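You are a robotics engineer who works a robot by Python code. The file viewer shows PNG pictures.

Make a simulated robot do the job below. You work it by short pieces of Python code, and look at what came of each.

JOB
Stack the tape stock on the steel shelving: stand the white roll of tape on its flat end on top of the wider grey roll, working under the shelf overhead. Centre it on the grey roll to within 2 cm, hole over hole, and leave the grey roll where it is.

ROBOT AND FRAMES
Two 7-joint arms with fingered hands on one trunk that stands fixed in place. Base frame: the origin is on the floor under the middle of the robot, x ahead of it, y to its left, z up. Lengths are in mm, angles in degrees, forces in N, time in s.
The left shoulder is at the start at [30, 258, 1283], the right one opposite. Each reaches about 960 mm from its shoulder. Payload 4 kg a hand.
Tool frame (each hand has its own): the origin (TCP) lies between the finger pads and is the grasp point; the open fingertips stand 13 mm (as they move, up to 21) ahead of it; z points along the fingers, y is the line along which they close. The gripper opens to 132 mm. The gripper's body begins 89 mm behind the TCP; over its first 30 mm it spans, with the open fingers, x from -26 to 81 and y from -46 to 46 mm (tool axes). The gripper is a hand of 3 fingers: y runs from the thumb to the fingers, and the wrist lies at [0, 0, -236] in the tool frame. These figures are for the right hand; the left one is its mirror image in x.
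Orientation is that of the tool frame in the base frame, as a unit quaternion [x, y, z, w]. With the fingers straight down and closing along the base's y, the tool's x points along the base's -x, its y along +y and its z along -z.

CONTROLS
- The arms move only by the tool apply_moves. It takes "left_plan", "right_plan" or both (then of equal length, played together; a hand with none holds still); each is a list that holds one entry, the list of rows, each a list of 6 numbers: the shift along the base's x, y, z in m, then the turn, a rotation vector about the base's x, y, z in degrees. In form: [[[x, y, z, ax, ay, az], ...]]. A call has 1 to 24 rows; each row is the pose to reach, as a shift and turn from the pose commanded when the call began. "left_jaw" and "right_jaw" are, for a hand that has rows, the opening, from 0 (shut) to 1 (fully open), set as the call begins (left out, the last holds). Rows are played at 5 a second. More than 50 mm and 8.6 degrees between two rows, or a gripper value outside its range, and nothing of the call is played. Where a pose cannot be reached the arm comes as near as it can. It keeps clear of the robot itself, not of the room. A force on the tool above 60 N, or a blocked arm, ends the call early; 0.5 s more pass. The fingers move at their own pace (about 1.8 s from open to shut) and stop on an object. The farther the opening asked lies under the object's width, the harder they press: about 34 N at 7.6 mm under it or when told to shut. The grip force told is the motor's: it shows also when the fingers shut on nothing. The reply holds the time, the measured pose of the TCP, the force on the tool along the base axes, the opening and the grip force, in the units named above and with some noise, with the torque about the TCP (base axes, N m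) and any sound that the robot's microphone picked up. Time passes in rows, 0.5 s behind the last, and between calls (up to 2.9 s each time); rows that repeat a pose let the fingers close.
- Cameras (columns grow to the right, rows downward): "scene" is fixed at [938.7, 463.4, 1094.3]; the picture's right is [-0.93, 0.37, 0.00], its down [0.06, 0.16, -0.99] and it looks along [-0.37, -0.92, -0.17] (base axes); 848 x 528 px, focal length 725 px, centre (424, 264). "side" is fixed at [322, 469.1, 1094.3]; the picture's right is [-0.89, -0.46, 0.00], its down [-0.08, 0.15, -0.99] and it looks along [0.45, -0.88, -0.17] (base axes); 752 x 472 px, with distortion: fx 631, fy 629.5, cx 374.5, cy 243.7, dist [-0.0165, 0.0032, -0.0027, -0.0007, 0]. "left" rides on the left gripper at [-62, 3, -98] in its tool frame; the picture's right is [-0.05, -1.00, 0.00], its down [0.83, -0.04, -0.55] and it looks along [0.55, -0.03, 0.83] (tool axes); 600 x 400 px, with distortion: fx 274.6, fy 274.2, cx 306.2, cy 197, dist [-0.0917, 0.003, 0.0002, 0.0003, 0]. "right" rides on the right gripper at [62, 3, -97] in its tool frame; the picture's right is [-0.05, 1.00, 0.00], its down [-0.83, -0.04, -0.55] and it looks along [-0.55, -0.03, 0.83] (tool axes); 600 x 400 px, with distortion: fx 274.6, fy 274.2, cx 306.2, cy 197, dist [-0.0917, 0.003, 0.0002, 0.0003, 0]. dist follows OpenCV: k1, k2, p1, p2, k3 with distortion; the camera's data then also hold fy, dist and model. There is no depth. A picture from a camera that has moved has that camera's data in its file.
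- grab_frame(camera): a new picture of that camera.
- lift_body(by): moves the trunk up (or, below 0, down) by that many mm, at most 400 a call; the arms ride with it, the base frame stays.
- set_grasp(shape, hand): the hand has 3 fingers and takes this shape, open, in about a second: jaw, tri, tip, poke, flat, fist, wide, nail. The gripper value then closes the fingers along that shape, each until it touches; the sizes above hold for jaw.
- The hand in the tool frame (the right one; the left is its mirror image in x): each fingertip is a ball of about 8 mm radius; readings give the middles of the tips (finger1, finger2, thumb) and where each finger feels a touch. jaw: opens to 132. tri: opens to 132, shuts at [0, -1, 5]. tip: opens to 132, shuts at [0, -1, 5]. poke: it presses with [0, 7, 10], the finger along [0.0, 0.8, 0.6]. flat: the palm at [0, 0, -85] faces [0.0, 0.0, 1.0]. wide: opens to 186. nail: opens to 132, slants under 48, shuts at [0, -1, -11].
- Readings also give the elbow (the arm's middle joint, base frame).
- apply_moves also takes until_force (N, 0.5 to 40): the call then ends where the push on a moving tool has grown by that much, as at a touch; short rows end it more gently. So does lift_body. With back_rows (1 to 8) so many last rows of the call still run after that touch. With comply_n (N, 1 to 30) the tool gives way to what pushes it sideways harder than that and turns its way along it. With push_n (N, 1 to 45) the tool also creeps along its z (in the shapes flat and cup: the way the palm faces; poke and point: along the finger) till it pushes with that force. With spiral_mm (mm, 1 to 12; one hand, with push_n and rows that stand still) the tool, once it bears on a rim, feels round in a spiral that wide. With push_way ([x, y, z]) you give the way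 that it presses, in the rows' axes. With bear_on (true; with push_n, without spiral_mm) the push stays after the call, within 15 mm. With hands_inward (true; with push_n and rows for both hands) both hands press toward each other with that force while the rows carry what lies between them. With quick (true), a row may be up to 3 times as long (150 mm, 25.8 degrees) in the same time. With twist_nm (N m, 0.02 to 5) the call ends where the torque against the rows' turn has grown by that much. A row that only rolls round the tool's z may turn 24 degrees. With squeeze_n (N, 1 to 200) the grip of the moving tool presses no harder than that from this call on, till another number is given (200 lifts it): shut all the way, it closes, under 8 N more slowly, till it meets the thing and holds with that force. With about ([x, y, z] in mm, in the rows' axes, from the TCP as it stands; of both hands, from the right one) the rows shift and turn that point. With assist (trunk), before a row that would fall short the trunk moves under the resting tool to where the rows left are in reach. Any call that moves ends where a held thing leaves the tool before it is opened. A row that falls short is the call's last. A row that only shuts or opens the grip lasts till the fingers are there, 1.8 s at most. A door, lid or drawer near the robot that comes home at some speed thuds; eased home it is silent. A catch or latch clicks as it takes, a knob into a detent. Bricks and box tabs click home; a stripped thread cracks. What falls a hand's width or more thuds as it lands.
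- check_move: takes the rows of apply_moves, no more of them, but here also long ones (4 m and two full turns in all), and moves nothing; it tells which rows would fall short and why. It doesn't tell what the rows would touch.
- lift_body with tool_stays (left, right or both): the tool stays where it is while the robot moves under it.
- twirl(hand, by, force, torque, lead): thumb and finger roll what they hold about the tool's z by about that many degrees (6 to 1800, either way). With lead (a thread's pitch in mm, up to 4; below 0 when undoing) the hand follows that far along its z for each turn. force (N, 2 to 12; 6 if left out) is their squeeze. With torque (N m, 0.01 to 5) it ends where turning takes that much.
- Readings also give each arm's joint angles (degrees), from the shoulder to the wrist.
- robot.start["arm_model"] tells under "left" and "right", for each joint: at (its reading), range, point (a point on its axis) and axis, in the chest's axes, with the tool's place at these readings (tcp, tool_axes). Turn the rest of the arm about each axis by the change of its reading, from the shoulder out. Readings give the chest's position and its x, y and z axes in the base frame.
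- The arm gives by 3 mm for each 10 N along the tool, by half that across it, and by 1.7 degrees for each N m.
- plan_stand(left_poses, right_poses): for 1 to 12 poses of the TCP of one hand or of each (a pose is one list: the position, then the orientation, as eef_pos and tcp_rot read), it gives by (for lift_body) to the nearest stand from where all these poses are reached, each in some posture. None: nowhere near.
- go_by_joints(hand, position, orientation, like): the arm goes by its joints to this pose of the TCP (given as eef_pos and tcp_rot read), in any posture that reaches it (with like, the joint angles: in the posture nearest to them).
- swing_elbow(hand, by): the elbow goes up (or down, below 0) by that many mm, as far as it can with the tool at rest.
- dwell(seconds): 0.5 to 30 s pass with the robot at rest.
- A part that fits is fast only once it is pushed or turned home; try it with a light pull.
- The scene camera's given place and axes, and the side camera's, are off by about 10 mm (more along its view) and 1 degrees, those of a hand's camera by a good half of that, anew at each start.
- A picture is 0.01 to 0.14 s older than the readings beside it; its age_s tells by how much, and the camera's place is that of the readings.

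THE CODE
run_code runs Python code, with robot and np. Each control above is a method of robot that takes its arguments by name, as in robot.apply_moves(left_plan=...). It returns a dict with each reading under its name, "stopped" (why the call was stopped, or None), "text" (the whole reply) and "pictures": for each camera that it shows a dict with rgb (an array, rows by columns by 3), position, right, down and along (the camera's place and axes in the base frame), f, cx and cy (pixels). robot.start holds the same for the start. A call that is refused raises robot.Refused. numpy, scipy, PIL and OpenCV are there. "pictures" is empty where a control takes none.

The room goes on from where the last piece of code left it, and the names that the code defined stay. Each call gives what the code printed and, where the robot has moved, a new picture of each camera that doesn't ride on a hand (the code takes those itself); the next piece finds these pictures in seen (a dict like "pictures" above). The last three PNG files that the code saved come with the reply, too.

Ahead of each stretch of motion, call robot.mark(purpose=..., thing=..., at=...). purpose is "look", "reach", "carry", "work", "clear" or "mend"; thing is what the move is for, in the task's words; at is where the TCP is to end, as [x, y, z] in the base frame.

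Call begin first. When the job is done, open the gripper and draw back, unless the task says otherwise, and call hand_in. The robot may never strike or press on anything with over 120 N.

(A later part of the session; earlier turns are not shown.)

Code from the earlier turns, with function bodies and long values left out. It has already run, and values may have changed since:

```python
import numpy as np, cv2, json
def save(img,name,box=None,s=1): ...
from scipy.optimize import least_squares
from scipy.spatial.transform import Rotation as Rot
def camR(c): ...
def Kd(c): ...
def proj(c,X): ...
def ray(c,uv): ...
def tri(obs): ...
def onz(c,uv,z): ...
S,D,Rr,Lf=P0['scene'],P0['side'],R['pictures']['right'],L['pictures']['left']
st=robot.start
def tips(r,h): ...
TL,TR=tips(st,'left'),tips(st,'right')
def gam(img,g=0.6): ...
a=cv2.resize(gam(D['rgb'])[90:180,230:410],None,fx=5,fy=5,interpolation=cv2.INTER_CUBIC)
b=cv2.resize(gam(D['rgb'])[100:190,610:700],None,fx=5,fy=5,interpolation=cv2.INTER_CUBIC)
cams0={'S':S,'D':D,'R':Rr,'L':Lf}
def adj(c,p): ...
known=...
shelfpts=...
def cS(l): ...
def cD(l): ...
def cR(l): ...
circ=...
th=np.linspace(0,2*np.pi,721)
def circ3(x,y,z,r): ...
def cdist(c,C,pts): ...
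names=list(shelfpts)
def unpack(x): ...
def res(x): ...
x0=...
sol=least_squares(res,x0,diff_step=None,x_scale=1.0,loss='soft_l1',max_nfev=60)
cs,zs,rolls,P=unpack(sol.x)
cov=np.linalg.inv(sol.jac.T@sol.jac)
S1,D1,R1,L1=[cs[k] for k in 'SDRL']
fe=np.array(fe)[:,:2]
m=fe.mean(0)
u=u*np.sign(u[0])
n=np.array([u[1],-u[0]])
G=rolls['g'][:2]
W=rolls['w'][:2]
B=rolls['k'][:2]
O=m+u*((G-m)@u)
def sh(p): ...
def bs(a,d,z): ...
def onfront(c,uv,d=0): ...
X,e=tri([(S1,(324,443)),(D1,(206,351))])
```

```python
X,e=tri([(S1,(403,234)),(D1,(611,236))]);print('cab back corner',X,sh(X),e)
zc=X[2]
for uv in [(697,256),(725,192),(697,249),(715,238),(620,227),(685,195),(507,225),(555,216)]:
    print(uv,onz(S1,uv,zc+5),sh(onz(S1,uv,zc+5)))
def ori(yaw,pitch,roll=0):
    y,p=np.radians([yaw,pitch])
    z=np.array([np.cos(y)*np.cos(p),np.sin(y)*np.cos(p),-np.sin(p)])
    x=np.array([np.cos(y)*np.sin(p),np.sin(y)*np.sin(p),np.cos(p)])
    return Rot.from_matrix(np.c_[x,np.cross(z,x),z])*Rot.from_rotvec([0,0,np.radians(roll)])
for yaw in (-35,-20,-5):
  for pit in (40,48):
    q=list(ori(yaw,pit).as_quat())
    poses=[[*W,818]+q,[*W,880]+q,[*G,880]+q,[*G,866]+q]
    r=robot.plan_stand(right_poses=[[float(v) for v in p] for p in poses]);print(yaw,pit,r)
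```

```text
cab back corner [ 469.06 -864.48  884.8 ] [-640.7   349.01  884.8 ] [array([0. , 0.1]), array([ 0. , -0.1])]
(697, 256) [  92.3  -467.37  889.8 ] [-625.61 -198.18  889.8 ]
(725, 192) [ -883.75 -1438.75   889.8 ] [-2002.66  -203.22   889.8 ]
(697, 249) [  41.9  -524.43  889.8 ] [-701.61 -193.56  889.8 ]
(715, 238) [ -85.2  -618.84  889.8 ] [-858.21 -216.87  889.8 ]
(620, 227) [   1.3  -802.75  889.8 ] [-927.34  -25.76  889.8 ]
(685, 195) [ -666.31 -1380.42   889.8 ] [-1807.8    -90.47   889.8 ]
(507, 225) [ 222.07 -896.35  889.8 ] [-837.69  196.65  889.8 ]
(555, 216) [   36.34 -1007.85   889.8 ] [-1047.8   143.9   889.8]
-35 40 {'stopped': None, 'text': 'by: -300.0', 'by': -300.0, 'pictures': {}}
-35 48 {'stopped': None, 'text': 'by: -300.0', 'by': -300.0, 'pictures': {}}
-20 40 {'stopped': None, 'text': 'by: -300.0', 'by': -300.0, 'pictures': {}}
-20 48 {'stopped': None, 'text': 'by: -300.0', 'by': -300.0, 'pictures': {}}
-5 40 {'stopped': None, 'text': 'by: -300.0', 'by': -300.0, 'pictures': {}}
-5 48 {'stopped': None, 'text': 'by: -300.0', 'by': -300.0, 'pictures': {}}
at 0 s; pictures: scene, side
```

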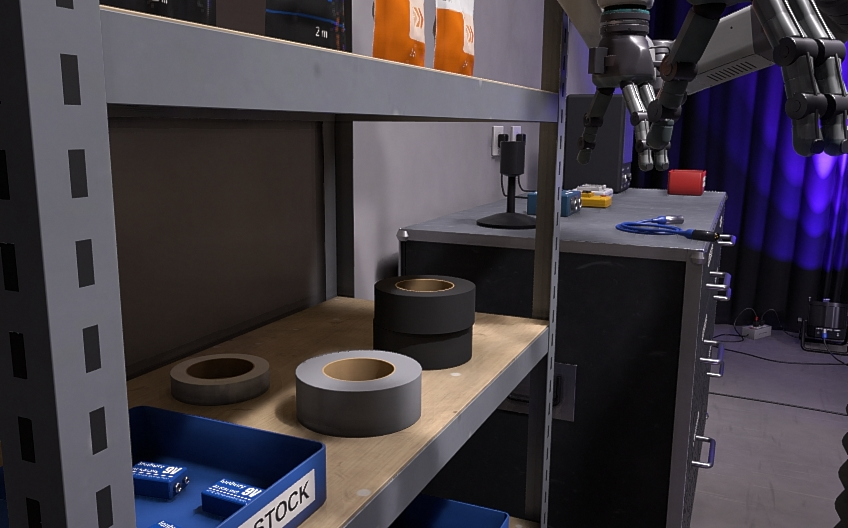

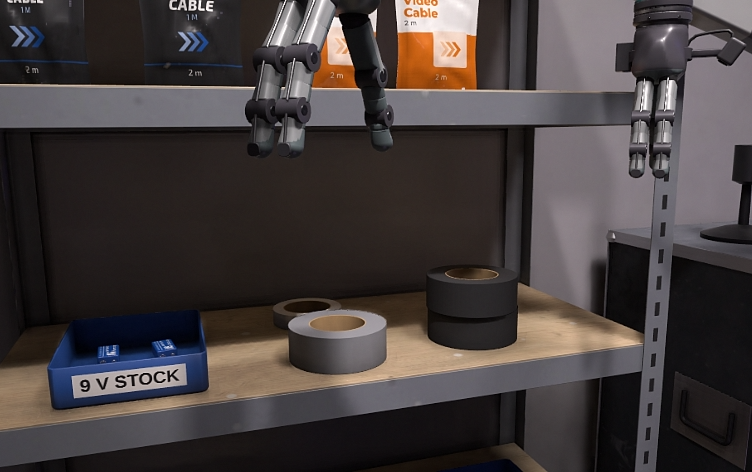

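```python
def row(p0,R0,p,Rn): return [float(v) for v in np.r_[(np.array(p)-p0)/1000,(Rn*R0.inv()).as_rotvec(degrees=True)]]
p0=np.array(st['right_eef_pos']);R0=Rot.from_quat(st['right_tcp_rot'])
for tgt,o in [([*W,818],ori(-10,42)),([*G,880],ori(-10,42)),([600,-200,930],ori(-10,42))]:
    r=robot.check_move(right_plan=[[row(p0,R0,tgt,o)]]);print({k:v for k,v in r.items() if k!='pictures'})
    print(robot.plan_stand(right_poses=[[float(v) for v in list(tgt)+list(o.as_quat())]])['by'])
for x in (700,750,800,830,860,890,920,950,1000):
    print(x,[robot.plan_stand(right_poses=[[float(v) for v in [x,-355,818]+list(ori(yw,42).as_quat())]])['by'] for yw in (-30,-10,10)])
```

```text
{'stopped': None, 'text': 'right hand would fall short: row 1 (row 1: joint 4 at its end (1 is at the shoulder); short by 24.0 mm and 7.0 degrees; the last pose is in reach with the trunk moved by -100.0 mm; with assist the robot looks for a place from which the rows are in reach)\nright fingertips at the last pose, as now bent (base frame): [[870.0, -428.0, 826.0], [854.0, -425.0, 808.0], [887.0, -280.0, 817.0]]', 'right hand would fall short': 'row 1 (row 1: joint 4 at its end (1 is at the shoulder); short by 24.0 mm and 7.0 degrees; the last pose is in reach with the trunk moved by -100.0 mm; with assist the robot looks for a place from which the rows are in reach)', 'right fingertips at the last pose, as now bent (base frame)': [[870.0, -428.0, 826.0], [854.0, -425.0, 808.0], [887.0, -280.0, 817.0]]}
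-300.0
{'stopped': None, 'text': 'every row is in reach\nright fingertips at the last pose, as now bent (base frame): [[740.0, -305.0, 888.0], [724.0, -302.0, 870.0], [757.0, -157.0, 879.0]]', 'every row is in reach': '', 'right fingertips at the last pose, as now bent (base frame)': [[740.0, -305.0, 888.0], [724.0, -302.0, 870.0], [757.0, -157.0, 879.0]]}
-100.0
{'stopped': None, 'text': 'every row is in reach\nright fingertips at the last pose, as now bent (base frame): [[598.0, -273.0, 938.0], [582.0, -270.0, 920.0], [615.0, -124.0, 929.0]]', 'every row is in reach': '', 'right fingertips at the last pose, as now bent (base frame)': [[598.0, -273.0, 938.0], [582.0, -270.0, 920.0], [615.0, -124.0, 929.0]]}
0.0
700 [-100.0, -100.0, -100.0]
750 [-100.0, -100.0, -100.0]
800 [-200.0, -200.0, -200.0]
830 [-200.0, -200.0, -200.0]
860 [-300.0, -200.0, -300.0]
890 [-300.0, -300.0, -300.0]
920 [-300.0, -300.0, -300.0]
950 [-300.0, -300.0, -300.0]
1000 [-300.0, -300.0, -300.0]
at 0 s; pictures: scene, side
```

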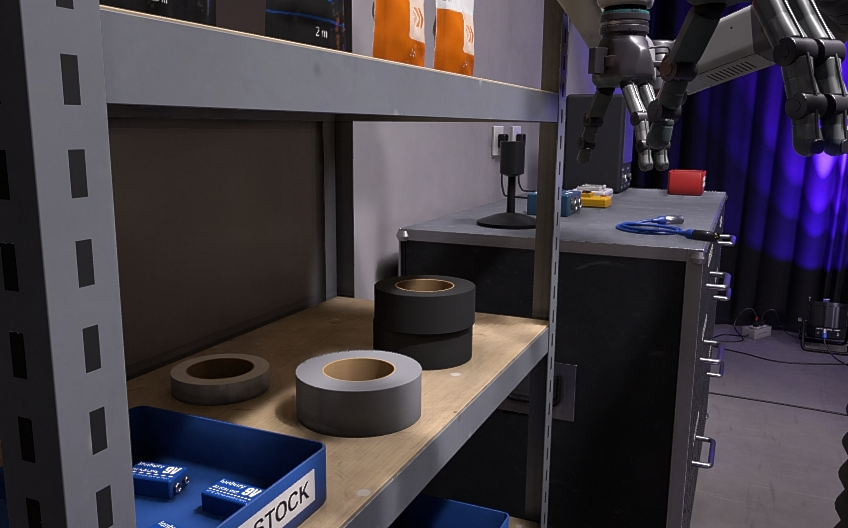

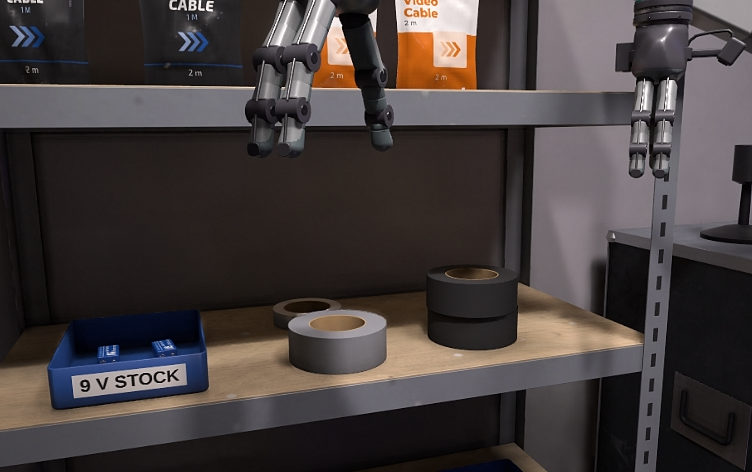

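```python
import time
t0=time.time()
def ps(x,z,y=-258,pit=30):
    o=ori(0,pit); zt=o.as_matrix()[:,2]
    p=np.array([x,y,z])+236*zt
    return robot.plan_stand(right_poses=[[float(v) for v in list(p)+list(o.as_quat())]])['by']
for z in (700,1000):
    print(z,[(x,ps(x,z)) for x in range(300,1150,50)],time.time()-t0)
```

```text
700 [(300, -100.0), (350, -100.0), (400, -100.0), (450, -200.0), (500, -200.0), (550, -200.0), (600, -300.0), (650, -300.0), (700, -300.0), (750, -300.0), (800, -300.0), (850, None), (900, None), (950, None), (1000, None), (1050, None), (1100, None)] 2.803022861480713
1000 [(300, 0.0), (350, 0.0), (400, 0.0), (450, 0.0), (500, 0.0), (550, -100.0), (600, -100.0), (650, -200.0), (700, -300.0), (750, -300.0), (800, -300.0), (850, -300.0), (900, None), (950, None), (1000, None), (1050, None), (1100, None)] 5.573028564453125
at 0 s; pictures: scene, side
```

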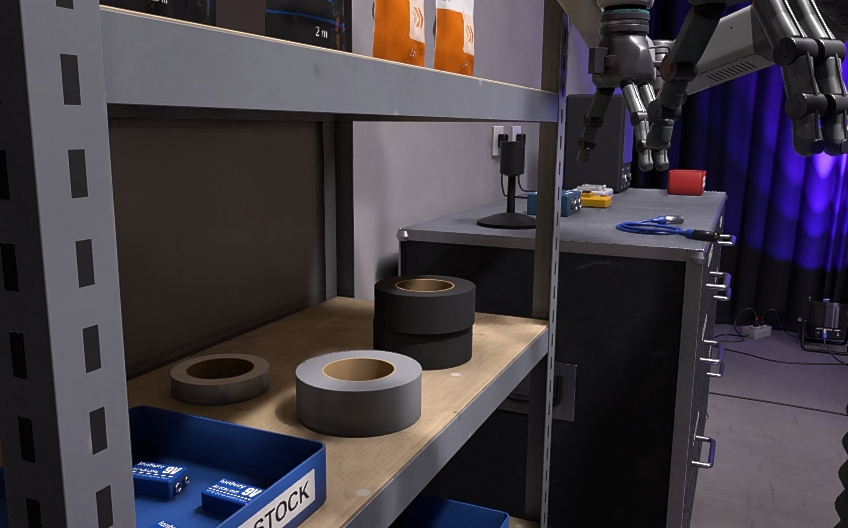

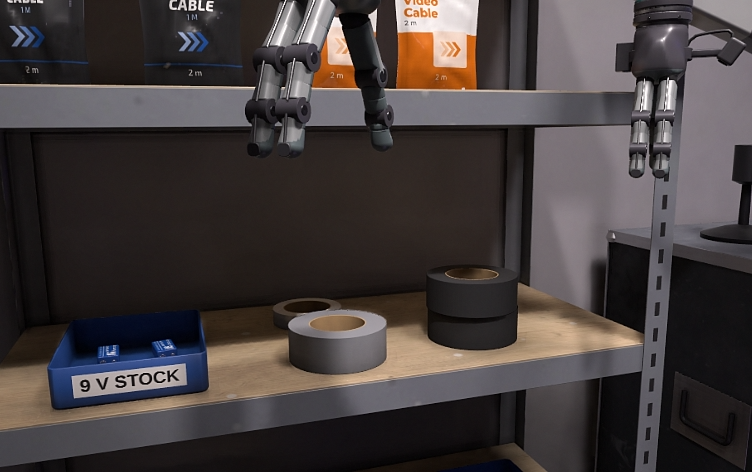

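```python
AM=st['arm_model']
def fk(q,chest,h='right'):
    m=AM[h];cp,ca=chest
    Rm=np.eye(3);t=np.zeros(3);pts=[]
    for i in range(7):
        p=np.array(m['point'][i]);a=np.array(m['axis'][i]);a=a/np.linalg.norm(a)
        pts.append(Rm@p+t)
        Ri=Rot.from_rotvec(a*np.radians(q[i]-m['at'][i])).as_matrix()
        t=t+Rm@(p-Ri@p);Rm=Rm@Ri
    pts.append(Rm@np.array(m['tcp'])+t)
    C=np.array(ca).T
    return np.array(pts)@C.T+cp, C@Rm@np.array(m['tool_axes']).T
def chest_of(r): return (np.array(r['chest position']),np.array(r['chest axes']))
ch0=chest_of(st)
pp,Rt=fk(st['right_joint angles'],ch0);print(pp,Rt)
def chest_guess(by):
    xs=np.interp(-by,[0,100,200,300],[30,90,130,165]);pit=np.interp(-by,[0,100,200,300],[3.6,13,22,30])
    C=Rot.from_euler('y',pit,degrees=True).as_matrix()
    return (np.array([xs,-258,1282+by])-C@np.array([35.7,-256.7,1]),C.T)
def box_d(p,lo,hi): return np.linalg.norm(np.maximum(np.maximum(np.array(lo)-p,p-np.array(hi)),0),axis=-1)
def cyl_d(p,c,r,z1):
    return np.hypot(np.maximum(np.linalg.norm(p[:,:2]-c,axis=1)-r,0),np.maximum(p[:,2]-z1,0))
def shv(P): P=np.atleast_2d(P);return np.c_[(P[:,:2]-O)@u,(P[:,:2]-O)@n,P[:,2]]
def obst(P):
    s=shv(P)
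    return {'beam':np.minimum(box_d(s,[-460,0,1104],[440,30,1146]),box_d(s,[-460,0,1125],[440,390,1400])),'post':box_d(s,[-464,-3,0],[-424,40,2000]),'shelf':box_d(s,[-460,0,753],[440,390,796]),
      'black':cyl_d(P,B,67,893),'grey':cyl_d(P,G,66,844),'cab':box_d(s,[-2000,-230,0],[-620,360,905]),'bin':box_d(s,[172,30,796],[345,290,846])}
def armpts(pp):
    seg=[pp[1],pp[2],pp[3],pp[4],pp[5]];return np.vstack([np.linspace(seg[i],seg[i+1],12) for i in range(4)])
def clear(pp):
    o={k:v.min() for k,v in obst(armpts(pp)).items()};k=min(o,key=o.get);return k,round(o[k])
lo,hi=np.array(AM['right']['range']).T
def ik(p,o,chest,q0,sw=None):
    Rg=o.as_matrix()
    def f(q):
        pp,Rt=fk(q,chest)
        r=list(pp[7]-p)+list(200*Rot.from_matrix(Rt@Rg.T).as_rotvec())
        if sw is not None: r.append((swivel(pp)-sw))
        return np.r_[r,0.002*(q-q0)]
    s=least_squares(f,np.clip(q0,lo+.1,hi-.1),bounds=(lo,hi));return s.x,np.linalg.norm(s.fun[:7 if sw is not None else 6])
def swivel(pp):
    ax=pp[5]-pp[1];ax/=np.linalg.norm(ax);dn=np.array([0,0,-1.]);dn-=ax*(dn@ax);dn/=np.linalg.norm(dn);out=np.cross(dn,ax)
    out*= -np.sign(out[1]);e=pp[3]-pp[1];return np.degrees(np.arctan2(e@out,e@dn))
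print('swivel now',swivel(pp))
for by in (-120,-160,-200):
  ch=chest_guess(by)
  for nm,p in [('W',[*W,818]),('Wup',[*W,880]),('Gup',[*G,880])]:
    out=[]
    for sw in (0,25,50,75):
        q,e=ik(np.array(p),ori(-45,43),ch,np.array([60,20,-10,70,-100,70,-50.]),sw)
        out.append((sw,clear(fk(q,ch)[0]),round(e),[round(v) for v in q]))
    print(by,nm);[print('   ',o) for o in out]
```

```text
[[  29.79 -185.7  1282.44]
 [  29.79 -259.2  1282.46]
 [  46.12 -354.79 1251.12]
 [ 114.95 -574.37 1183.74]
 [ 222.89 -525.04 1217.12]
 [ 365.61 -321.64 1298.56]
 [ 365.8  -321.7  1243.54]
 [ 366.44 -321.98 1062.15]] [[-1.  0.  0.]
 [ 0.  1. -0.]
 [-0. -0. -1.]]
swivel now 70.3188696713661
-120 W
    (0, ('post', 84), 68, [74, 25, -43, 51, -164, 70, -30])
    (25, ('beam', 80), 45, [77, 24, -48, 49, -164, 70, -26])
    (50, ('beam', 73), 23, [79, 23, -54, 48, -164, 70, -22])
    (75, ('beam', 68), 0, [81, 22, -59, 46, -164, 69, -19])
-120 Wup
    (0, ('beam', 62), 64, [77, 26, -41, 56, -164, 76, -32])
    (25, ('beam', 56), 42, [79, 26, -46, 54, -164, 76, -29])
    (50, ('beam', 50), 19, [81, 25, -51, 53, -164, 76, -25])
    (75, ('beam', 36), 0, [85, 25, -60, 51, -160, 75, -21])
-120 Gup
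    (0, ('post', 65), 64, [70, 28, -49, 87, -164, 100, -14])
    (25, ('post', 64), 41, [72, 29, -53, 87, -164, 100, -11])
    (50, ('post', 63), 18, [74, 29, -57, 86, -164, 100, -9])
    (75, ('beam', 52), 0, [81, 30, -67, 85, -159, 98, -3])
-160 W
    (0, ('post', 70), 64, [77, 27, -41, 59, -164, 77, -30])
    (25, ('post', 73), 42, [80, 27, -46, 58, -164, 77, -27])
    (50, ('post', 77), 19, [82, 27, -52, 57, -164, 77, -23])
    (75, ('post', 79), 0, [86, 28, -61, 56, -161, 76, -18])
-160 Wup
    (0, ('beam', 66), 62, [80, 28, -39, 63, -164, 82, -33])
    (25, ('post', 71), 39, [83, 28, -44, 62, -164, 82, -30])
    (50, ('post', 74), 16, [85, 28, -49, 61, -164, 83, -27])
    (75, ('beam', 58), 0, [90, 30, -61, 59, -157, 81, -21])
-160 Gup
    (0, ('post', 59), 62, [74, 29, -46, 92, -164, 105, -16])
    (25, ('post', 59), 39, [76, 30, -50, 92, -164, 105, -13])
    (50, ('post', 59), 16, [78, 30, -54, 92, -164, 105, -11])
    (75, ('post', 54), 0, [87, 32, -66, 90, -156, 103, -4])
-200 W
    (0, ('post', 63), 62, [81, 30, -39, 67, -164, 83, -31])
    (25, ('post', 65), 39, [83, 30, -44, 66, -164, 83, -28])
    (50, ('post', 67), 16, [85, 30, -49, 65, -164, 83, -24])
    (75, ('post', 64), 0, [91, 32, -61, 64, -158, 81, -18])
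-200 Wup
    (0, ('post', 66), 59, [84, 30, -37, 69, -164, 88, -34])
    (25, ('post', 67), 36, [86, 30, -41, 68, -164, 88, -31])
    (50, ('post', 68), 13, [88, 30, -46, 68, -164, 88, -28])
    (75, ('post', 61), 0, [96, 33, -61, 66, -155, 86, -21])
-200 Gup
    (0, ('post', 61), 60, [78, 29, -43, 97, -164, 111, -18])
    (25, ('post', 62), 37, [81, 30, -47, 97, -164, 111, -16])
    (50, ('post', 62), 14, [83, 31, -50, 96, -164, 111, -13])
    (75, ('post', 54), 0, [93, 34, -65, 95, -154, 108, -5])
at 0 s; pictures: none, as the robot has not moved
```

```python
dirn=(G-W)/np.linalg.norm(G-W)
keys=[('W',[*W,818]),('mid',[*(W+50*dirn),876]),('G',[*G,876])]
for by in (-130,-170,-210):
  ch=chest_guess(by)
  for yaw in (-30,-15,0,12):
    print('by',by,'yaw',yaw)
    for nm,p in keys:
      out=[]
      for sw in (15,35,55,75):
        q,e=ik(np.array(p),ori(yaw,42),ch,np.array([70,20,-40,60,-140,70,-30.]),sw)
        k,d=clear(fk(q,ch)[0])
        out.append(f"sw{sw}:{k[:3]}{d} j4 {q[3]:.0f} j5 {q[4]:.0f} j6 {q[5]:.0f}" if e<1 else f"sw{sw}:--")
      print('   ',nm,' | '.join(out))
```

```text
by -130 yaw -30
    W sw15:-- | sw35:-- | sw55:-- | sw75:pos46 j4 59 j5 -157 j6 62
    mid sw15:-- | sw35:-- | sw55:-- | sw75:pos22 j4 74 j5 -155 j6 74
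    G sw15:-- | sw35:-- | sw55:-- | sw75:pos20 j4 95 j5 -157 j6 89
by -130 yaw -15
    W sw15:-- | sw35:-- | sw55:pos41 j4 64 j5 -158 j6 55 | sw75:pos16 j4 62 j5 -147 j6 51
    mid sw15:-- | sw35:-- | sw55:pos29 j4 79 j5 -158 j6 67 | sw75:pos2 j4 78 j5 -147 j6 62
    G sw15:-- | sw35:-- | sw55:pos47 j4 102 j5 -164 j6 81 | sw75:pos9 j4 100 j5 -153 j6 76
by -130 yaw 0
    W sw15:bla39 j4 65 j5 -163 j6 57 | sw35:bla52 j4 63 j5 -151 j6 53 | sw55:pos20 j4 61 j5 -140 j6 47 | sw75:pos0 j4 60 j5 -128 j6 40
    mid sw15:-- | sw35:pos55 j4 80 j5 -154 j6 64 | sw55:pos8 j4 78 j5 -143 j6 58 | sw75:pos0 j4 76 j5 -133 j6 50
    G sw15:-- | sw35:bea75 j4 103 j5 -162 j6 75 | sw55:pos31 j4 102 j5 -153 j6 70 | sw75:pos0 j4 100 j5 -144 j6 63
by -130 yaw 12
    W sw15:bla39 j4 59 j5 -150 j6 57 | sw35:pos47 j4 57 j5 -136 j6 51 | sw55:pos10 j4 55 j5 -121 j6 44 | sw75:pos0 j4 54 j5 -105 j6 35
    mid sw15:bla72 j4 77 j5 -153 j6 68 | sw35:pos40 j4 75 j5 -140 j6 62 | sw55:pos0 j4 73 j5 -128 j6 53 | sw75:pos0 j4 72 j5 -116 j6 43
    G sw15:bea70 j4 102 j5 -159 j6 75 | sw35:pos66 j4 101 j5 -149 j6 70 | sw55:pos16 j4 99 j5 -141 j6 62 | sw75:pos0 j4 98 j5 -133 j6 53
by -170 yaw -30
    W sw15:-- | sw35:-- | sw55:-- | sw75:pos26 j4 67 j5 -155 j6 67
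    mid sw15:-- | sw35:-- | sw55:-- | sw75:pos10 j4 80 j5 -152 j6 78
    G sw15:-- | sw35:-- | sw55:-- | sw75:pos9 j4 100 j5 -155 j6 93
by -170 yaw -15
    W sw15:-- | sw35:-- | sw55:pos25 j4 72 j5 -156 j6 61 | sw75:pos0 j4 70 j5 -145 j6 56
    mid sw15:-- | sw35:-- | sw55:pos16 j4 85 j5 -156 j6 73 | sw75:pos0 j4 83 j5 -144 j6 66
    G sw15:-- | sw35:-- | sw55:pos33 j4 106 j5 -161 j6 87 | sw75:pos0 j4 104 j5 -150 j6 81
by -170 yaw 0
    W sw15:bla20 j4 73 j5 -163 j6 63 | sw35:bla36 j4 71 j5 -151 j6 59 | sw55:pos6 j4 69 j5 -140 j6 53 | sw75:pos0 j4 68 j5 -128 j6 45
    mid sw15:-- | sw35:pos48 j4 85 j5 -153 j6 70 | sw55:pos0 j4 83 j5 -142 j6 63 | sw75:pos0 j4 82 j5 -131 j6 55
    G sw15:-- | sw35:bea75 j4 108 j5 -160 j6 81 | sw55:pos20 j4 107 j5 -150 j6 75 | sw75:pos0 j4 105 j5 -141 j6 67
by -170 yaw 12
    W sw15:bla20 j4 68 j5 -150 j6 64 | sw35:bla36 j4 66 j5 -137 j6 57 | sw55:pos0 j4 64 j5 -123 j6 49 | sw75:pos0 j4 63 j5 -108 j6 39
    mid sw15:bla53 j4 83 j5 -153 j6 74 | sw35:pos33 j4 81 j5 -140 j6 67 | sw55:pos0 j4 79 j5 -128 j6 58 | sw75:pos0 j4 78 j5 -116 j6 48
    G sw15:bea70 j4 107 j5 -158 j6 82 | sw35:pos59 j4 106 j5 -148 j6 76 | sw55:pos6 j4 104 j5 -139 j6 67 | sw75:pos0 j4 103 j5 -131 j6 57
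by -210 yaw -30
    W sw15:-- | sw35:-- | sw55:-- | sw75:pos19 j4 73 j5 -152 j6 72
    mid sw15:-- | sw35:-- | sw55:pos29 j4 87 j5 -164 j6 88 | sw75:pos8 j4 84 j5 -150 j6 83
    G sw15:-- | sw35:-- | sw55:-- | sw75:pos13 j4 103 j5 -151 j6 98
by -210 yaw -15
    W sw15:-- | sw35:-- | sw55:pos11 j4 78 j5 -155 j6 67 | sw75:pos0 j4 76 j5 -143 j6 61
    mid sw15:-- | sw35:-- | sw55:pos4 j4 90 j5 -154 j6 78 | sw75:pos0 j4 88 j5 -141 j6 71
    G sw15:-- | sw35:-- | sw55:pos19 j4 110 j5 -159 j6 92 | sw75:pos0 j4 108 j5 -146 j6 85
by -210 yaw 0
    W sw15:bla4 j4 80 j5 -163 j6 70 | sw35:bla18 j4 77 j5 -151 j6 65 | sw55:pos0 j4 76 j5 -139 j6 58 | sw75:pos0 j4 74 j5 -128 j6 50
    mid sw15:bla41 j4 92 j5 -164 j6 81 | sw35:pos41 j4 90 j5 -152 j6 76 | sw55:pos0 j4 88 j5 -140 j6 68 | sw75:pos0 j4 87 j5 -129 j6 59
    G sw15:-- | sw35:pos67 j4 112 j5 -158 j6 87 | sw55:pos8 j4 110 j5 -147 j6 80 | sw75:pos0 j4 109 j5 -138 j6 72
by -210 yaw 12
    W sw15:bla5 j4 74 j5 -151 j6 70 | sw35:bla21 j4 72 j5 -137 j6 63 | sw55:pos0 j4 71 j5 -124 j6 54 | sw75:pos0 j4 70 j5 -110 j6 44
    mid sw15:bla34 j4 88 j5 -153 j6 80 | sw35:pos27 j4 86 j5 -140 j6 73 | sw55:pos0 j4 84 j5 -127 j6 63 | sw75:pos0 j4 83 j5 -115 j6 52
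    G sw15:bea70 j4 111 j5 -158 j6 88 | sw35:pos52 j4 110 j5 -147 j6 82 | sw55:pos0 j4 108 j5 -136 j6 72 | sw75:pos0 j4 107 j5 -128 j6 61
at 0 s; pictures: none, as the robot has not moved
```

```python
for by in (-110,-150,-190):
  ch=chest_guess(by)
  for yaw in (-55,-42,-30):
    print('by',by,'yaw',yaw)
    for nm,p in keys:
      out=[]
      for sw in (-5,15,35,55,75):
        q,e=ik(np.array(p),ori(yaw,42),ch,np.array([60,10,-10,60,-20,-70,140.]),sw)
        k,d=clear(fk(q,ch)[0])
        out.append(f"sw{sw}:{k[:3]}{d} {[round(v) for v in q[[1,3,4,5,6]]]}" if e<1 else f"sw{sw}:--")
      print('   ',nm,' | '.join(out))
for yaw,pit in [(-40,42),(-40,35),(-40,25)]:
    o=ori(yaw,pit)*Rot.from_rotvec([0,0,np.pi])
    print(yaw,pit,robot.plan_stand(left_poses=[[float(v) for v in [*W,818]+list(o.as_quat())]])['by'])
```

```text
by -110 yaw -55
    W sw-5:gre130 [-2, 23, -30, -66, 171] | sw15:-- | sw35:-- | sw55:-- | sw75:--
    mid sw-5:bea73 [-7, 49, -41, -79, 159] | sw15:bea73 [3, 52, -22, -85, 166] | sw35:-- | sw55:-- | sw75:--
    G sw-5:bea104 [-12, 72, -46, -92, 159] | sw15:bea104 [1, 75, -28, -100, 168] | sw35:-- | sw55:-- | sw75:--
by -110 yaw -42
    W sw-5:bla111 [-2, 42, -35, -61, 151] | sw15:bla94 [6, 45, -18, -66, 158] | sw35:bla85 [14, 49, -2, -68, 166] | sw55:-- | sw75:--
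    mid sw-5:bea73 [-5, 61, -36, -74, 144] | sw15:bea73 [6, 64, -20, -79, 153] | sw35:bea73 [17, 67, -4, -82, 164] | sw55:-- | sw75:--
    G sw-5:bea106 [-10, 82, -42, -85, 146] | sw15:bea106 [4, 85, -26, -93, 157] | sw35:bea106 [16, 88, -9, -98, 170] | sw55:-- | sw75:--
by -110 yaw -30
    W sw-5:bla91 [-1, 53, -27, -57, 134] | sw15:bla75 [9, 56, -13, -61, 144] | sw35:bla68 [19, 58, 0, -62, 154] | sw55:bla78 [27, 61, 12, -62, 164] | sw75:--
    mid sw-5:bea74 [-4, 70, -28, -69, 130] | sw15:bea74 [9, 72, -14, -74, 141] | sw35:bea74 [21, 75, -1, -76, 153] | sw55:pos61 [31, 78, 12, -75, 165] | sw75:--
    G sw-5:bea102 [-8, 90, -35, -80, 134] | sw15:bea102 [7, 92, -21, -87, 146] | sw35:bea102 [20, 95, -7, -90, 160] | sw55:-- | sw75:--
by -150 yaw -55
    W sw-5:gre110 [-4, 40, -39, -73, 161] | sw15:bla100 [4, 43, -19, -78, 167] | sw35:-- | sw55:-- | sw75:--
    mid sw-5:bea73 [-7, 58, -41, -84, 154] | sw15:bea73 [4, 61, -22, -91, 162] | sw35:bea73 [14, 64, -4, -94, 172] | sw55:-- | sw75:--
    G sw-5:bea104 [-13, 78, -47, -96, 154] | sw15:bea104 [1, 81, -28, -105, 164] | sw35:-- | sw55:-- | sw75:--
by -150 yaw -42
    W sw-5:bla104 [-3, 54, -34, -68, 145] | sw15:bla80 [8, 57, -18, -73, 153] | sw35:bla62 [17, 60, -3, -75, 163] | sw55:bla66 [25, 63, 11, -75, 172] | sw75:--
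    mid sw-5:bea73 [-6, 69, -36, -79, 140] | sw15:bea73 [7, 72, -19, -85, 150] | sw35:bea73 [19, 75, -3, -88, 161] | sw55:pos70 [28, 78, 12, -88, 172] | sw75:--
    G sw-5:bea106 [-11, 88, -42, -90, 142] | sw15:bea106 [4, 91, -26, -99, 154] | sw35:bea106 [17, 94, -8, -103, 167] | sw55:-- | sw75:--
by -150 yaw -30
    W sw-5:bla83 [-1, 63, -26, -64, 129] | sw15:bla61 [10, 65, -13, -68, 140] | sw35:bla49 [21, 68, 0, -69, 151] | sw55:pos57 [30, 70, 13, -68, 162] | sw75:--
    mid sw-5:bea74 [-4, 77, -27, -75, 126] | sw15:bea74 [10, 79, -13, -80, 138] | sw35:bea74 [22, 82, 0, -82, 151] | sw55:pos43 [33, 85, 14, -80, 163] | sw75:--
    G sw-5:bea102 [-9, 95, -35, -86, 130] | sw15:bea102 [7, 98, -21, -92, 143] | sw35:bea102 [21, 101, -6, -96, 158] | sw55:pos53 [33, 103, 8, -96, 172] | sw75:--
by -190 yaw -55
    W sw-5:gre94 [-5, 50, -40, -79, 155] | sw15:bla88 [5, 54, -21, -84, 163] | sw35:bla61 [15, 57, -3, -88, 171] | sw55:-- | sw75:--
    mid sw-5:bea73 [-8, 64, -42, -89, 150] | sw15:bea73 [4, 67, -23, -96, 158] | sw35:bea73 [16, 71, -4, -100, 169] | sw55:-- | sw75:--
    G sw-5:bea104 [-14, 83, -48, -101, 150] | sw15:bea104 [1, 86, -29, -110, 161] | sw35:-- | sw55:-- | sw75:--
by -190 yaw -42
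    W sw-5:gre94 [-3, 62, -34, -74, 140] | sw15:bla71 [8, 65, -18, -79, 150] | sw35:bla44 [19, 68, -2, -82, 160] | sw55:bla44 [28, 71, 13, -81, 171] | sw75:--
    mid sw-5:bea73 [-6, 75, -35, -85, 136] | sw15:bea73 [7, 78, -19, -91, 147] | sw35:bea73 [20, 81, -2, -94, 159] | sw55:pos61 [30, 84, 14, -93, 171] | sw75:--
    G sw-5:bea106 [-12, 93, -43, -95, 138] | sw15:bea106 [4, 96, -26, -104, 150] | sw35:bea106 [18, 99, -7, -109, 165] | sw55:-- | sw75:--
by -190 yaw -30
    W sw-5:bla78 [-2, 71, -25, -70, 126] | sw15:bla52 [11, 73, -12, -74, 137] | sw35:bla31 [23, 76, 2, -76, 149] | sw55:bla39 [33, 78, 14, -74, 161] | sw75:pos17 [40, 80, 25, -70, 172]
    mid sw-5:bea74 [-4, 83, -27, -81, 123] | sw15:bea74 [10, 85, -13, -86, 136] | sw35:bla67 [24, 88, 2, -87, 149] | sw55:pos30 [35, 91, 16, -85, 162] | sw75:--
    G sw-5:bea102 [-10, 100, -35, -91, 127] | sw15:bea102 [7, 103, -20, -98, 141] | sw35:bea102 [22, 106, -4, -102, 156] | sw55:pos38 [34, 109, 11, -101, 171] | sw75:--
-40 42 None
-40 35 None
-40 25 None
at 0 s; pictures: scene, side
```

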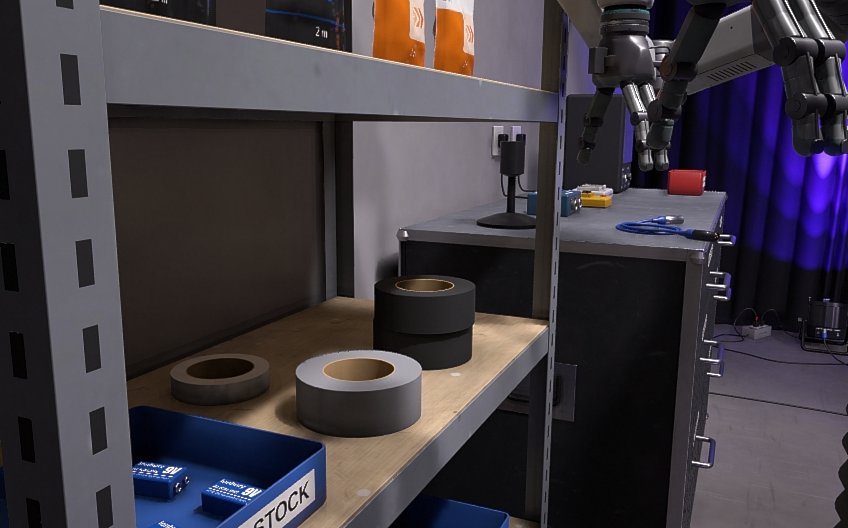

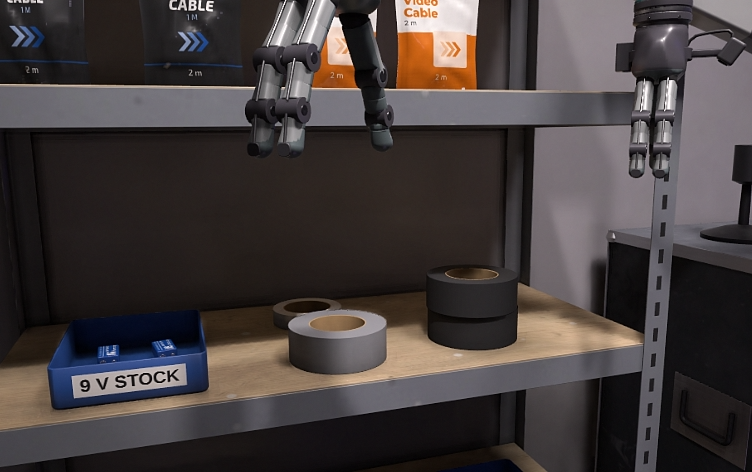

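```python
# hand model: spheres in the tool frame (x,y,z,r)
HS=np.array([[12,74,5,9],[-12,74,5,9],[0,-75,4,9],[12,72,-25,12],[-12,72,-25,12],[0,-72,-25,12],[12,55,-60,13],[-12,55,-60,13],[0,-55,-60,13],
 [0,20,-110,30],[0,-20,-110,30],[0,0,-150,35],[0,0,-190,38],[65,0,-103,20],[-40,0,-135,18],[0,0,-236,48]],float)
def handpts(p,Rt,m=1): return (HS[:,:3]*[m,1,1])@Rt.T+p
def hclear(p,Rt):
    o={k:(v-HS[:,3]).min() for k,v in obst(handpts(p,Rt)).items()};k=min(o,key=o.get);return k,round(o[k])
def leftd(pp,Rt,Lp):
    LP=handpts(np.array(Lp),Rot.from_quat(st['left_tcp_rot']).as_matrix(),-1)
    A=np.vstack([handpts(pp[7],Rt),armpts(pp)]);rA=np.r_[HS[:,3],np.full(48,48)]
    return round((np.linalg.norm(A[:,None]-LP[None],axis=2)-rA[:,None]-HS[None,:,3]).min())
def simpath(qa,qb,ch,Lp,verbose=True):
    a=fk(qa,ch)[0][7];b=fk(qb,ch)[0][7];dv=0
    for t in np.linspace(0,1,11):
        pp,Rt=fk(qa+(qb-qa)*t,ch);p=pp[7]
        s=np.clip((p-a)@(b-a)/((b-a)@(b-a)),0,1);dev=np.linalg.norm(p-a-s*(b-a))
        if verbose: print(f'  {t:.1f}',np.round(sh(p)),'dev',round(dev),'hand',hclear(p,Rt),'arm',clear(pp),'left',leftd(pp,Rt,Lp),'elb',np.round(pp[3]))
q0=np.array(st['right_joint angles'])
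ch=chest_guess(-130)
qa,e=ik(np.array(st['right_eef_pos'])-[0,0,130],R0,ch,q0,70);print(qa,e)
for (a,d,z,yaw,pit) in [(-60,-40,920,-35,30),(-80,-80,950,-25,20),(-30,20,900,-40,38)]:
    qb,e=ik(bs(a,d,z),ori(yaw,pit),ch,np.array([60,10,-10,60,-20,-70,140.]),5);print('after',a,d,z,qb,e)
    simpath(qa,qb,ch,st['left_eef_pos'])
for (a,d,z,yaw,pit) in [(-80,-60,1040,-35,30)]:
    qb,e=ik(bs(a,d,z),ori(yaw,pit),ch0,np.array([60,10,-10,60,-20,-70,140.]),5);print('before',a,d,z,qb,e)
    simpath(q0,qb,ch0,st['left_eef_pos'])
```

```text
[ 12.31  70.71  12.29 135.21 -97.8  109.65 131.24] 0.0002256949360043436
after -60 -40 920 [ 25.63  -0.03 -38.96 114.05 -50.72 -95.93 146.61] 7.842650040487701e-05
  0.0 [-328. -104.  930.] dev 0 hand ('post', 55) arm ('post', 72) left 312 elb [ 127. -581. 1045.]
  0.1 [-229. -138.  931.] dev 56 hand ('beam', 46) arm ('post', 70) left 222 elb [ 129. -564. 1004.]
  0.2 [-143. -161.  972.] dev 109 hand ('beam', 40) arm ('cab', 61) left 127 elb [ 132. -542.  966.]
  0.3 [ -80. -159. 1036.] dev 159 hand ('beam', 39) arm ('cab', 26) left 76 elb [ 137. -515.  931.]
  0.4 [ -44. -128. 1098.] dev 199 hand ('beam', 48) arm ('cab', 18) left 91 elb [ 143. -484.  900.]
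  0.5 [ -33.  -77. 1139.] dev 224 hand ('beam', 30) arm ('cab', 48) left 79 elb [ 150. -449.  873.]
  0.6 [ -36.  -20. 1143.] dev 226 hand ('beam', -12) arm ('cab', 81) left 113 elb [ 157. -410.  852.]
  0.7 [ -44.   24. 1111.] dev 202 hand ('beam', -13) arm ('cab', 115) left 142 elb [ 165. -369.  836.]
  0.8 [ -51.   39. 1050.] dev 153 hand ('beam', 27) arm ('cab', 151) left 142 elb [ 173. -327.  825.]
  0.9 [-55.  18. 981.] dev 84 hand ('beam', 57) arm ('cab', 182) left 115 elb [ 180. -283.  821.]
  1.0 [-60. -40. 920.] dev 0 hand ('black', 82) arm ('cab', 211) left 90 elb [ 186. -238.  822.]
after -80 -80 950 [ 16.51   5.8  -44.02 125.17 -57.93 -86.24 144.28] 0.00010760873588837876
  0.0 [-328. -104.  930.] dev 0 hand ('post', 55) arm ('post', 72) left 312 elb [ 127. -581. 1045.]
  0.1 [-238. -146.  923.] dev 53 hand ('beam', 54) arm ('post', 74) left 232 elb [ 126. -566. 1007.]
  0.2 [-157. -182.  952.] dev 94 hand ('beam', 56) arm ('cab', 65) left 150 elb [ 126. -546.  970.]
  0.3 [ -94. -197. 1005.] dev 128 hand ('beam', 65) arm ('cab', 32) left 82 elb [ 126. -521.  937.]
  0.4 [ -55. -187. 1064.] dev 158 hand ('beam', 82) arm ('cab', 1) left 64 elb [ 127. -493.  906.]
  0.5 [ -36. -153. 1109.] dev 181 hand ('beam', 99) arm ('cab', 23) left 52 elb [ 127. -462.  880.]
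  0.6 [ -35. -108. 1128.] dev 186 hand ('beam', 51) arm ('cab', 48) left 41 elb [ 128. -427.  857.]
  0.7 [ -43.  -65. 1114.] dev 168 hand ('beam', 3) arm ('cab', 75) left 69 elb [ 129. -390.  839.]
  0.8 [ -54.  -40. 1071.] dev 130 hand ('beam', -7) arm ('cab', 105) left 92 elb [ 129. -352.  825.]
  0.9 [ -66.  -44. 1011.] dev 72 hand ('beam', 67) arm ('cab', 141) left 111 elb [ 130. -312.  816.]
  1.0 [-80. -80. 950.] dev 0 hand ('black', 109) arm ('cab', 177) left 122 elb [ 131. -271.  812.]
after -30 20 900 [ 35.48  -2.97 -31.67 101.68 -41.17 -97.86 147.88] 6.203915031217096e-05
  0.0 [-328. -104.  930.] dev 0 hand ('post', 55) arm ('post', 72) left 312 elb [ 127. -581. 1045.]
  0.1 [-225. -129.  941.] dev 65 hand ('beam', 37) arm ('post', 64) left 215 elb [ 131. -564. 1003.]
  0.2 [-136. -137.  993.] dev 130 hand ('beam', 21) arm ('cab', 60) left 118 elb [ 138. -541.  965.]
  0.3 [ -75. -118. 1065.] dev 190 hand ('beam', 10) arm ('cab', 25) left 91 elb [ 148. -513.  930.]
  0.4 [ -45.  -69. 1131.] dev 238 hand ('beam', 2) arm ('cab', 34) left 114 elb [ 160. -480.  900.]
  0.5 [ -39.   -2. 1166.] dev 264 hand ('beam', -13) arm ('beam', 62) left 149 elb [ 174. -443.  875.]
  0.6 [ -45.   66. 1159.] dev 263 hand ('beam', -30) arm ('beam', 78) left 192 elb [ 189. -403.  856.]
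  0.7 [ -49.  113. 1111.] dev 232 hand ('beam', -20) arm ('beam', 97) left 189 elb [ 204. -360.  843.]
  0.8 [ -47.  124. 1038.] dev 173 hand ('beam', -17) arm ('beam', 119) left 144 elb [ 219. -316.  837.]
  0.9 [-38.  91. 960.] dev 94 hand ('beam', 29) arm ('beam', 144) left 92 elb [ 232. -270.  837.]
  1.0 [-30.  20. 900.] dev 0 hand ('grey', 50) arm ('beam', 176) left 38 elb [ 243. -224.  843.]
before -80 -60 1040 [ 17.61  -1.75 -36.05 106.22 -48.66 -91.86 147.8 ] 8.793221582338272e-05
  0.0 [-329. -107. 1062.] dev 0 hand ('beam', 46) arm ('post', 80) left 285 elb [ 115. -574. 1184.]
  0.1 [-223. -152. 1063.] dev 64 hand ('beam', 61) arm ('post', 79) left 182 elb [ 130. -556. 1147.]
  0.2 [-133. -191. 1103.] dev 132 hand ('beam', 66) arm ('post', 83) left 111 elb [ 141. -532. 1111.]
  0.3 [ -65. -208. 1166.] dev 194 hand ('beam', 73) arm ('post', 93) left 78 elb [ 150. -504. 1078.]
  0.4 [ -25. -194. 1233.] dev 241 hand ('beam', 83) arm ('post', 110) left 43 elb [ 156. -472. 1048.]
  0.5 [  -7. -152. 1280.] dev 267 hand ('beam', 92) arm ('cab', 133) left 38 elb [ 159. -437. 1022.]
  0.6 [  -8.  -94. 1293.] dev 265 hand ('beam', 36) arm ('cab', 131) left 74 elb [ 159. -399. 1000.]
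  0.7 [ -19.  -40. 1264.] dev 233 hand ('beam', -9) arm ('cab', 140) left 106 elb [ 157. -359.  982.]
  0.8 [ -36.   -9. 1201.] dev 174 hand ('beam', -12) arm ('cab', 161) left 111 elb [ 152. -316.  969.]
  0.9 [ -57.  -15. 1119.] dev 94 hand ('beam', -9) arm ('cab', 191) left 92 elb [ 146. -274.  962.]
  1.0 [ -80.  -60. 1040.] dev 0 hand ('beam', 58) arm ('cab', 227) left 77 elb [ 138. -230.  960.]
at 0 s; pictures: none, as the robot has not moved
```

```python
from scipy.optimize import minimize
LP=handpts(np.array(st['left_eef_pos']),Rot.from_quat(st['left_tcp_rot']).as_matrix(),-1)
lp,_=fk(st['left_joint angles'],ch0,'left'); LA=armpts(lp)[24:]
LPall=np.vstack([LP,LA]);LR=np.r_[HS[:,3],np.full(len(LA),48)]
rA=np.r_[HS[:,3],np.full(48,52)]
def allclear(q,ch):
    pp,Rt=fk(q,ch);A=np.vstack([handpts(pp[7],Rt),armpts(pp)])
    c=min((v-rA).min() for v in obst(A).values())
    l=(np.linalg.norm(A[:,None]-LPall[None],axis=2)-rA[:,None]-LR[None]).min()
    return min(c,l),pp[7]
def evalpath(qa,qb,ch):
    r=[allclear(qa+(qb-qa)*t,ch) for t in np.linspace(0,1,11)]
    Ps=np.array([x[1] for x in r]);a,b=Ps[0],Ps[-1]
    s=np.clip((Ps-a)@(b-a)/((b-a)@(b-a)),0,1);dev=np.linalg.norm(Ps-a-s[:,None]*(b-a),axis=1).max()
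    return np.array([x[0] for x in r[2:]]),dev,min(a[2],b[2])-Ps[:,2].min()
qG,_=ik(np.array([*G,885]),ori(-42,42),ch,np.array([60,10,-10,60,-20,-70,140.]),5);print(qG)
for nm,qs,c in [('after',qa,ch),('before',q0,ch0)]:
    def cost(q):
        cl,dev,sink=evalpath(qs,q,c)
        return np.sum(np.maximum(45-cl,0)**2)*.3+max(dev-170,0)**2+max(sink-35,0)**2+max(q[5]+40,0)**2+0.03*np.sum((q-qG)**2)+np.sum(np.maximum(lo+8-q,0)**2+np.maximum(q-hi+8,0)**2)
    s=minimize(cost,np.array([25,10,-35,110,-55,-50,145.]),method='L-BFGS-B',options={'maxiter':35,'eps':0.05})
    print(nm,s.x,s.fun);simpath(qs,s.x,c,st['left_eef_pos'])
    pp,Rt=fk(s.x,c);print(pp[7],Rt,swivel(pp))
    globals()['q_'+nm]=s.x
```

```text
[ 45.34  -3.36 -25.17  86.81 -33.85 -93.09 148.64]
after [  80.37  -15.25 -121.37   60.16  -20.56  -86.33  157.64] 1486.5104243752962
  0.0 [-328. -104.  930.] dev 0 hand ('post', 55) arm ('post', 72) left 312 elb [ 127. -581. 1045.]
  0.1 [-220. -141.  917.] dev 7 hand ('beam', 22) arm ('post', 54) left 217 elb [ 144. -558.  995.]
  0.2 [-115. -171.  937.] dev 27 hand ('beam', 12) arm ('cab', 49) left 121 elb [ 170. -527.  953.]
  0.3 [ -19. -188.  965.] dev 64 hand ('beam', 47) arm ('cab', 60) left 42 elb [ 203. -488.  921.]
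  0.4 [  70. -200.  980.] dev 87 hand ('beam', 99) arm ('post', 88) left 35 elb [ 240. -443.  901.]
  0.5 [ 150. -220.  969.] dev 84 hand ('beam', 159) arm ('post', 115) left 60 elb [ 278. -394.  893.]
  0.6 [ 216. -251.  935.] dev 55 hand ('shelf', 210) arm ('post', 134) left 80 elb [ 313. -342.  898.]
  0.7 [ 259. -284.  889.] dev 17 hand ('shelf', 238) arm ('post', 175) left 111 elb [ 343. -290.  913.]
  0.8 [ 278. -301.  850.] dev 41 hand ('shelf', 241) arm ('shelf', 218) left 161 elb [ 366. -238.  937.]
  0.9 [ 277. -293.  839.] dev 44 hand ('shelf', 243) arm ('beam', 235) left 180 elb [ 380. -189.  967.]
  1.0 [ 264. -273.  876.] dev 0 hand ('shelf', 261) arm ('beam', 243) left 147 elb [ 385. -143. 1001.]
[667.66 215.17 875.83] [[-0.11 -0.05  0.99]
 [ 0.82 -0.58  0.06]
 [ 0.57  0.82  0.1 ]] 85.69353246460507
before [ 17.95  15.94 -46.88 130.17 -47.24 -74.26 144.41] 123.29675471261838
  0.0 [-329. -107. 1062.] dev 0 hand ('beam', 46) arm ('post', 80) left 285 elb [ 115. -574. 1184.]
  0.1 [-240. -164. 1058.] dev 68 hand ('beam', 75) arm ('post', 87) left 200 elb [ 126. -560. 1154.]
  0.2 [-164. -223. 1086.] dev 117 hand ('beam', 92) arm ('post', 95) left 146 elb [ 134. -544. 1126.]
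  0.3 [-106. -268. 1141.] dev 146 hand ('beam', 111) arm ('post', 105) left 109 elb [ 141. -524. 1099.]
  0.4 [ -69. -289. 1207.] dev 160 hand ('beam', 131) arm ('post', 118) left 97 elb [ 145. -502. 1073.]
  0.5 [ -48. -281. 1270.] dev 170 hand ('beam', 152) arm ('post', 137) left 73 elb [ 148. -478. 1049.]
  0.6 [ -41. -250. 1313.] dev 170 hand ('beam', 174) arm ('cab', 130) left 49 elb [ 149. -451. 1027.]
  0.7 [ -43. -205. 1326.] dev 153 hand ('beam', 139) arm ('cab', 121) left 43 elb [ 147. -423. 1007.]
  0.8 [ -49. -162. 1307.] dev 117 hand ('beam', 91) arm ('cab', 120) left 45 elb [ 145. -393.  991.]
  0.9 [ -58. -133. 1260.] dev 65 hand ('beam', 66) arm ('cab', 125) left 62 elb [ 140. -362.  977.]
  1.0 [ -72. -129. 1197.] dev 0 hand ('beam', 70) arm ('cab', 140) left 60 elb [ 134. -330.  966.]
[ 532.   -124.16 1196.86] [[ 0.05 -0.12  0.99]
 [-0.06 -0.99 -0.11]
 [ 1.   -0.05 -0.06]] 21.139594218726405
at 0 s; pictures: none, as the robot has not moved
```

```python
def cost(q):
    cl,dev,sink=evalpath(q0,q,ch0)
    pp,Rt=fk(q,ch0)
    return np.sum(np.maximum(45-cl,0)**2)*.5+max(dev-182,0)**2+max(q[5]+60,0)**2+max(q[3]-126,0)**2*2+0.01*np.sum((q-qG)**2)+0.01*(pp[7][2]-1080)**2+0.1*(swivel(pp)-8)**2
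s=minimize(cost,q_before,method='L-BFGS-B',options={'maxiter':50,'eps':0.05})
print(s.x,s.fun);simpath(q0,s.x,ch0,st['left_eef_pos'])
pp,Rt=fk(s.x,ch0);print(pp,Rt,swivel(pp));q1=s.x
```

```text
[ 13.15  17.77 -46.11 127.62 -49.75 -73.57 145.93] 115.8291020361355
  0.0 [-329. -107. 1062.] dev 0 hand ('beam', 46) arm ('post', 80) left 285 elb [ 115. -574. 1184.]
  0.1 [-242. -161. 1054.] dev 62 hand ('beam', 73) arm ('post', 86) left 201 elb [ 124. -561. 1154.]
  0.2 [-167. -217. 1078.] dev 110 hand ('beam', 89) arm ('post', 95) left 145 elb [ 131. -545. 1126.]
  0.3 [-108. -259. 1126.] dev 143 hand ('beam', 106) arm ('post', 106) left 112 elb [ 135. -526. 1098.]
  0.4 [ -68. -278. 1185.] dev 165 hand ('beam', 125) arm ('post', 121) left 85 elb [ 137. -505. 1072.]
  0.5 [ -45. -268. 1240.] dev 182 hand ('beam', 146) arm ('post', 139) left 74 elb [ 137. -482. 1047.]
  0.6 [ -36. -236. 1277.] dev 183 hand ('beam', 168) arm ('cab', 124) left 43 elb [ 135. -457. 1025.]
  0.7 [ -37. -192. 1285.] dev 164 hand ('beam', 126) arm ('cab', 111) left 42 elb [ 130. -430. 1005.]
  0.8 [ -46. -149. 1262.] dev 126 hand ('beam', 78) arm ('cab', 104) left 44 elb [ 124. -401.  987.]
  0.9 [ -61. -121. 1211.] dev 70 hand ('beam', 55) arm ('cab', 105) left 57 elb [ 116. -372.  972.]
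  1.0 [ -83. -118. 1145.] dev 0 hand ('beam', 61) arm ('cab', 119) left 50 elb [ 107. -341.  961.]
[[  29.79 -185.7  1282.44]
 [  29.8  -259.2  1282.46]
 [  46.21 -290.33 1186.81]
 [ 107.11 -341.27  960.55]
 [ 181.25 -248.61  993.99]
 [ 301.17 -100.34 1172.89]
 [ 355.03 -109.54 1166.47]
 [ 532.6  -139.85 1145.22]] [[ 0.12 -0.17  0.98]
 [-0.01 -0.99 -0.17]
 [ 0.99  0.01 -0.12]] 20.388474091544545
at 0 s; pictures: none, as the robot has not moved
```

```python
def show(r,h='right'):
    print('stopped',r['stopped'],'t',r['time'])
    print('pos',r[h+'_eef_pos'],'sh',sh(r[h+'_eef_pos']),'F',r[h+'_contact_force'],'w',r[h+'_grip_width'],r[h+'_grip_force'])
    q=np.array(r[h+'_joint angles']);pp,Rt=fk(q,chest_of(r))
    z=Rot.from_quat(r[h+'_tcp_rot']).as_matrix()[:,2]
    print('q',q,'elbow',r[h+'_elbow'],sh(r[h+'_elbow']),'swivel',round(swivel(pp),1),'arm',clear(pp),'hand',hclear(np.array(r[h+'_eef_pos']),Rt),'yaw/pitch',np.degrees([np.arctan2(z[1],z[0]),-np.arcsin(z[2])]))
    print('chest',r['chest position'],r['chest axes'][0],'left',r['left_eef_pos'],'fkerr',pp[7]-r[h+'_eef_pos'])
fl=lambda v:[float(x) for x in v]
robot.mark(purpose='reach',thing='white roll of tape',at=fl(pp[7]))
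try:
    r=robot.go_by_joints(hand='right',position=fl(pp[7]),orientation=fl(Rot.from_matrix(Rt).as_quat()),like=fl(q1))
    print(r['text']);show(r)
except robot.Refused as e: print('refused',e)
```

```text
time: 2.6
left_eef_pos: [560.5, 71.1, 1092.7]
left_tcp_rot: [0.0, 1.0, 0.001, -0.001]
left_contact_force: [-0.4, 0.2, 0.0]
left_moment: [0.0, -0.01, 0.02]
left_grip_width: 132.1
left_grip_force: 0.0
left_shape: jaw
left_fingertips: [[-11.6, 74.6, 5.0], [12.3, 74.4, 4.9], [0.6, -75.2, 4.3]]
left_joint angles: [90.0, 25.4, -77.5, 76.8, -95.7, 100.0, -39.4]
left_elbow: [348.4, 375.3, 1270.3]
right_eef_pos: [408.8, -91.0, 1065.0]
right_tcp_rot: [-0.503, 0.846, -0.074, 0.163]
right_contact_force: [0.0, -0.1, 0.2]
right_moment: [0.02, -0.04, 0.02]
right_grip_width: 132.1
right_grip_force: 0.0
right_shape: jaw
right_fingertips: [[12.5, 74.3, 5.1], [-12.0, 74.1, 4.8], [0.0, -74.8, 3.8]]
right_joint angles: [74.2, 41.8, -66.2, 125.9, -115.8, 100.2, 104.1]
right_elbow: [289.2, -464.5, 1206.2]
the right forearm leant on something, up to 52 N
trunk travel left (down, up): [-310.0, 151.0]
chest position: [-5.8, -0.6, 1283.6]
chest axes: [[0.998, 0.0002, -0.0629], [-0.0002, 1.0, 0.0002], [0.0629, -0.0002, 0.998]]
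stops so far: 1
stopped (right hand): the arm was blocked; the commanded pose is now the measured one
stopped stopped (right hand): the arm was blocked; the commanded pose is now the measured one t 2.6
pos [408.8, -91.0, 1065.0] sh [-135.63 -239.89 1065.  ] F [0.0, -0.1, 0.2] w 132.1 0.0
q [  74.2   41.8  -66.2  125.9 -115.8  100.2  104.1] elbow [289.2, -464.5, 1206.2] [-484.53  -60.8  1206.2 ] swivel 75.3 arm ('post', 60) hand ('beam', 162) yaw/pitch [ 6.32 69.38]
chest [-5.8, -0.6, 1283.6] [0.998, 0.0002, -0.0629] left [560.5, 71.1, 1092.7] fkerr [-2.31  1.69  1.89]
at 3 s; pictures: scene, side
```

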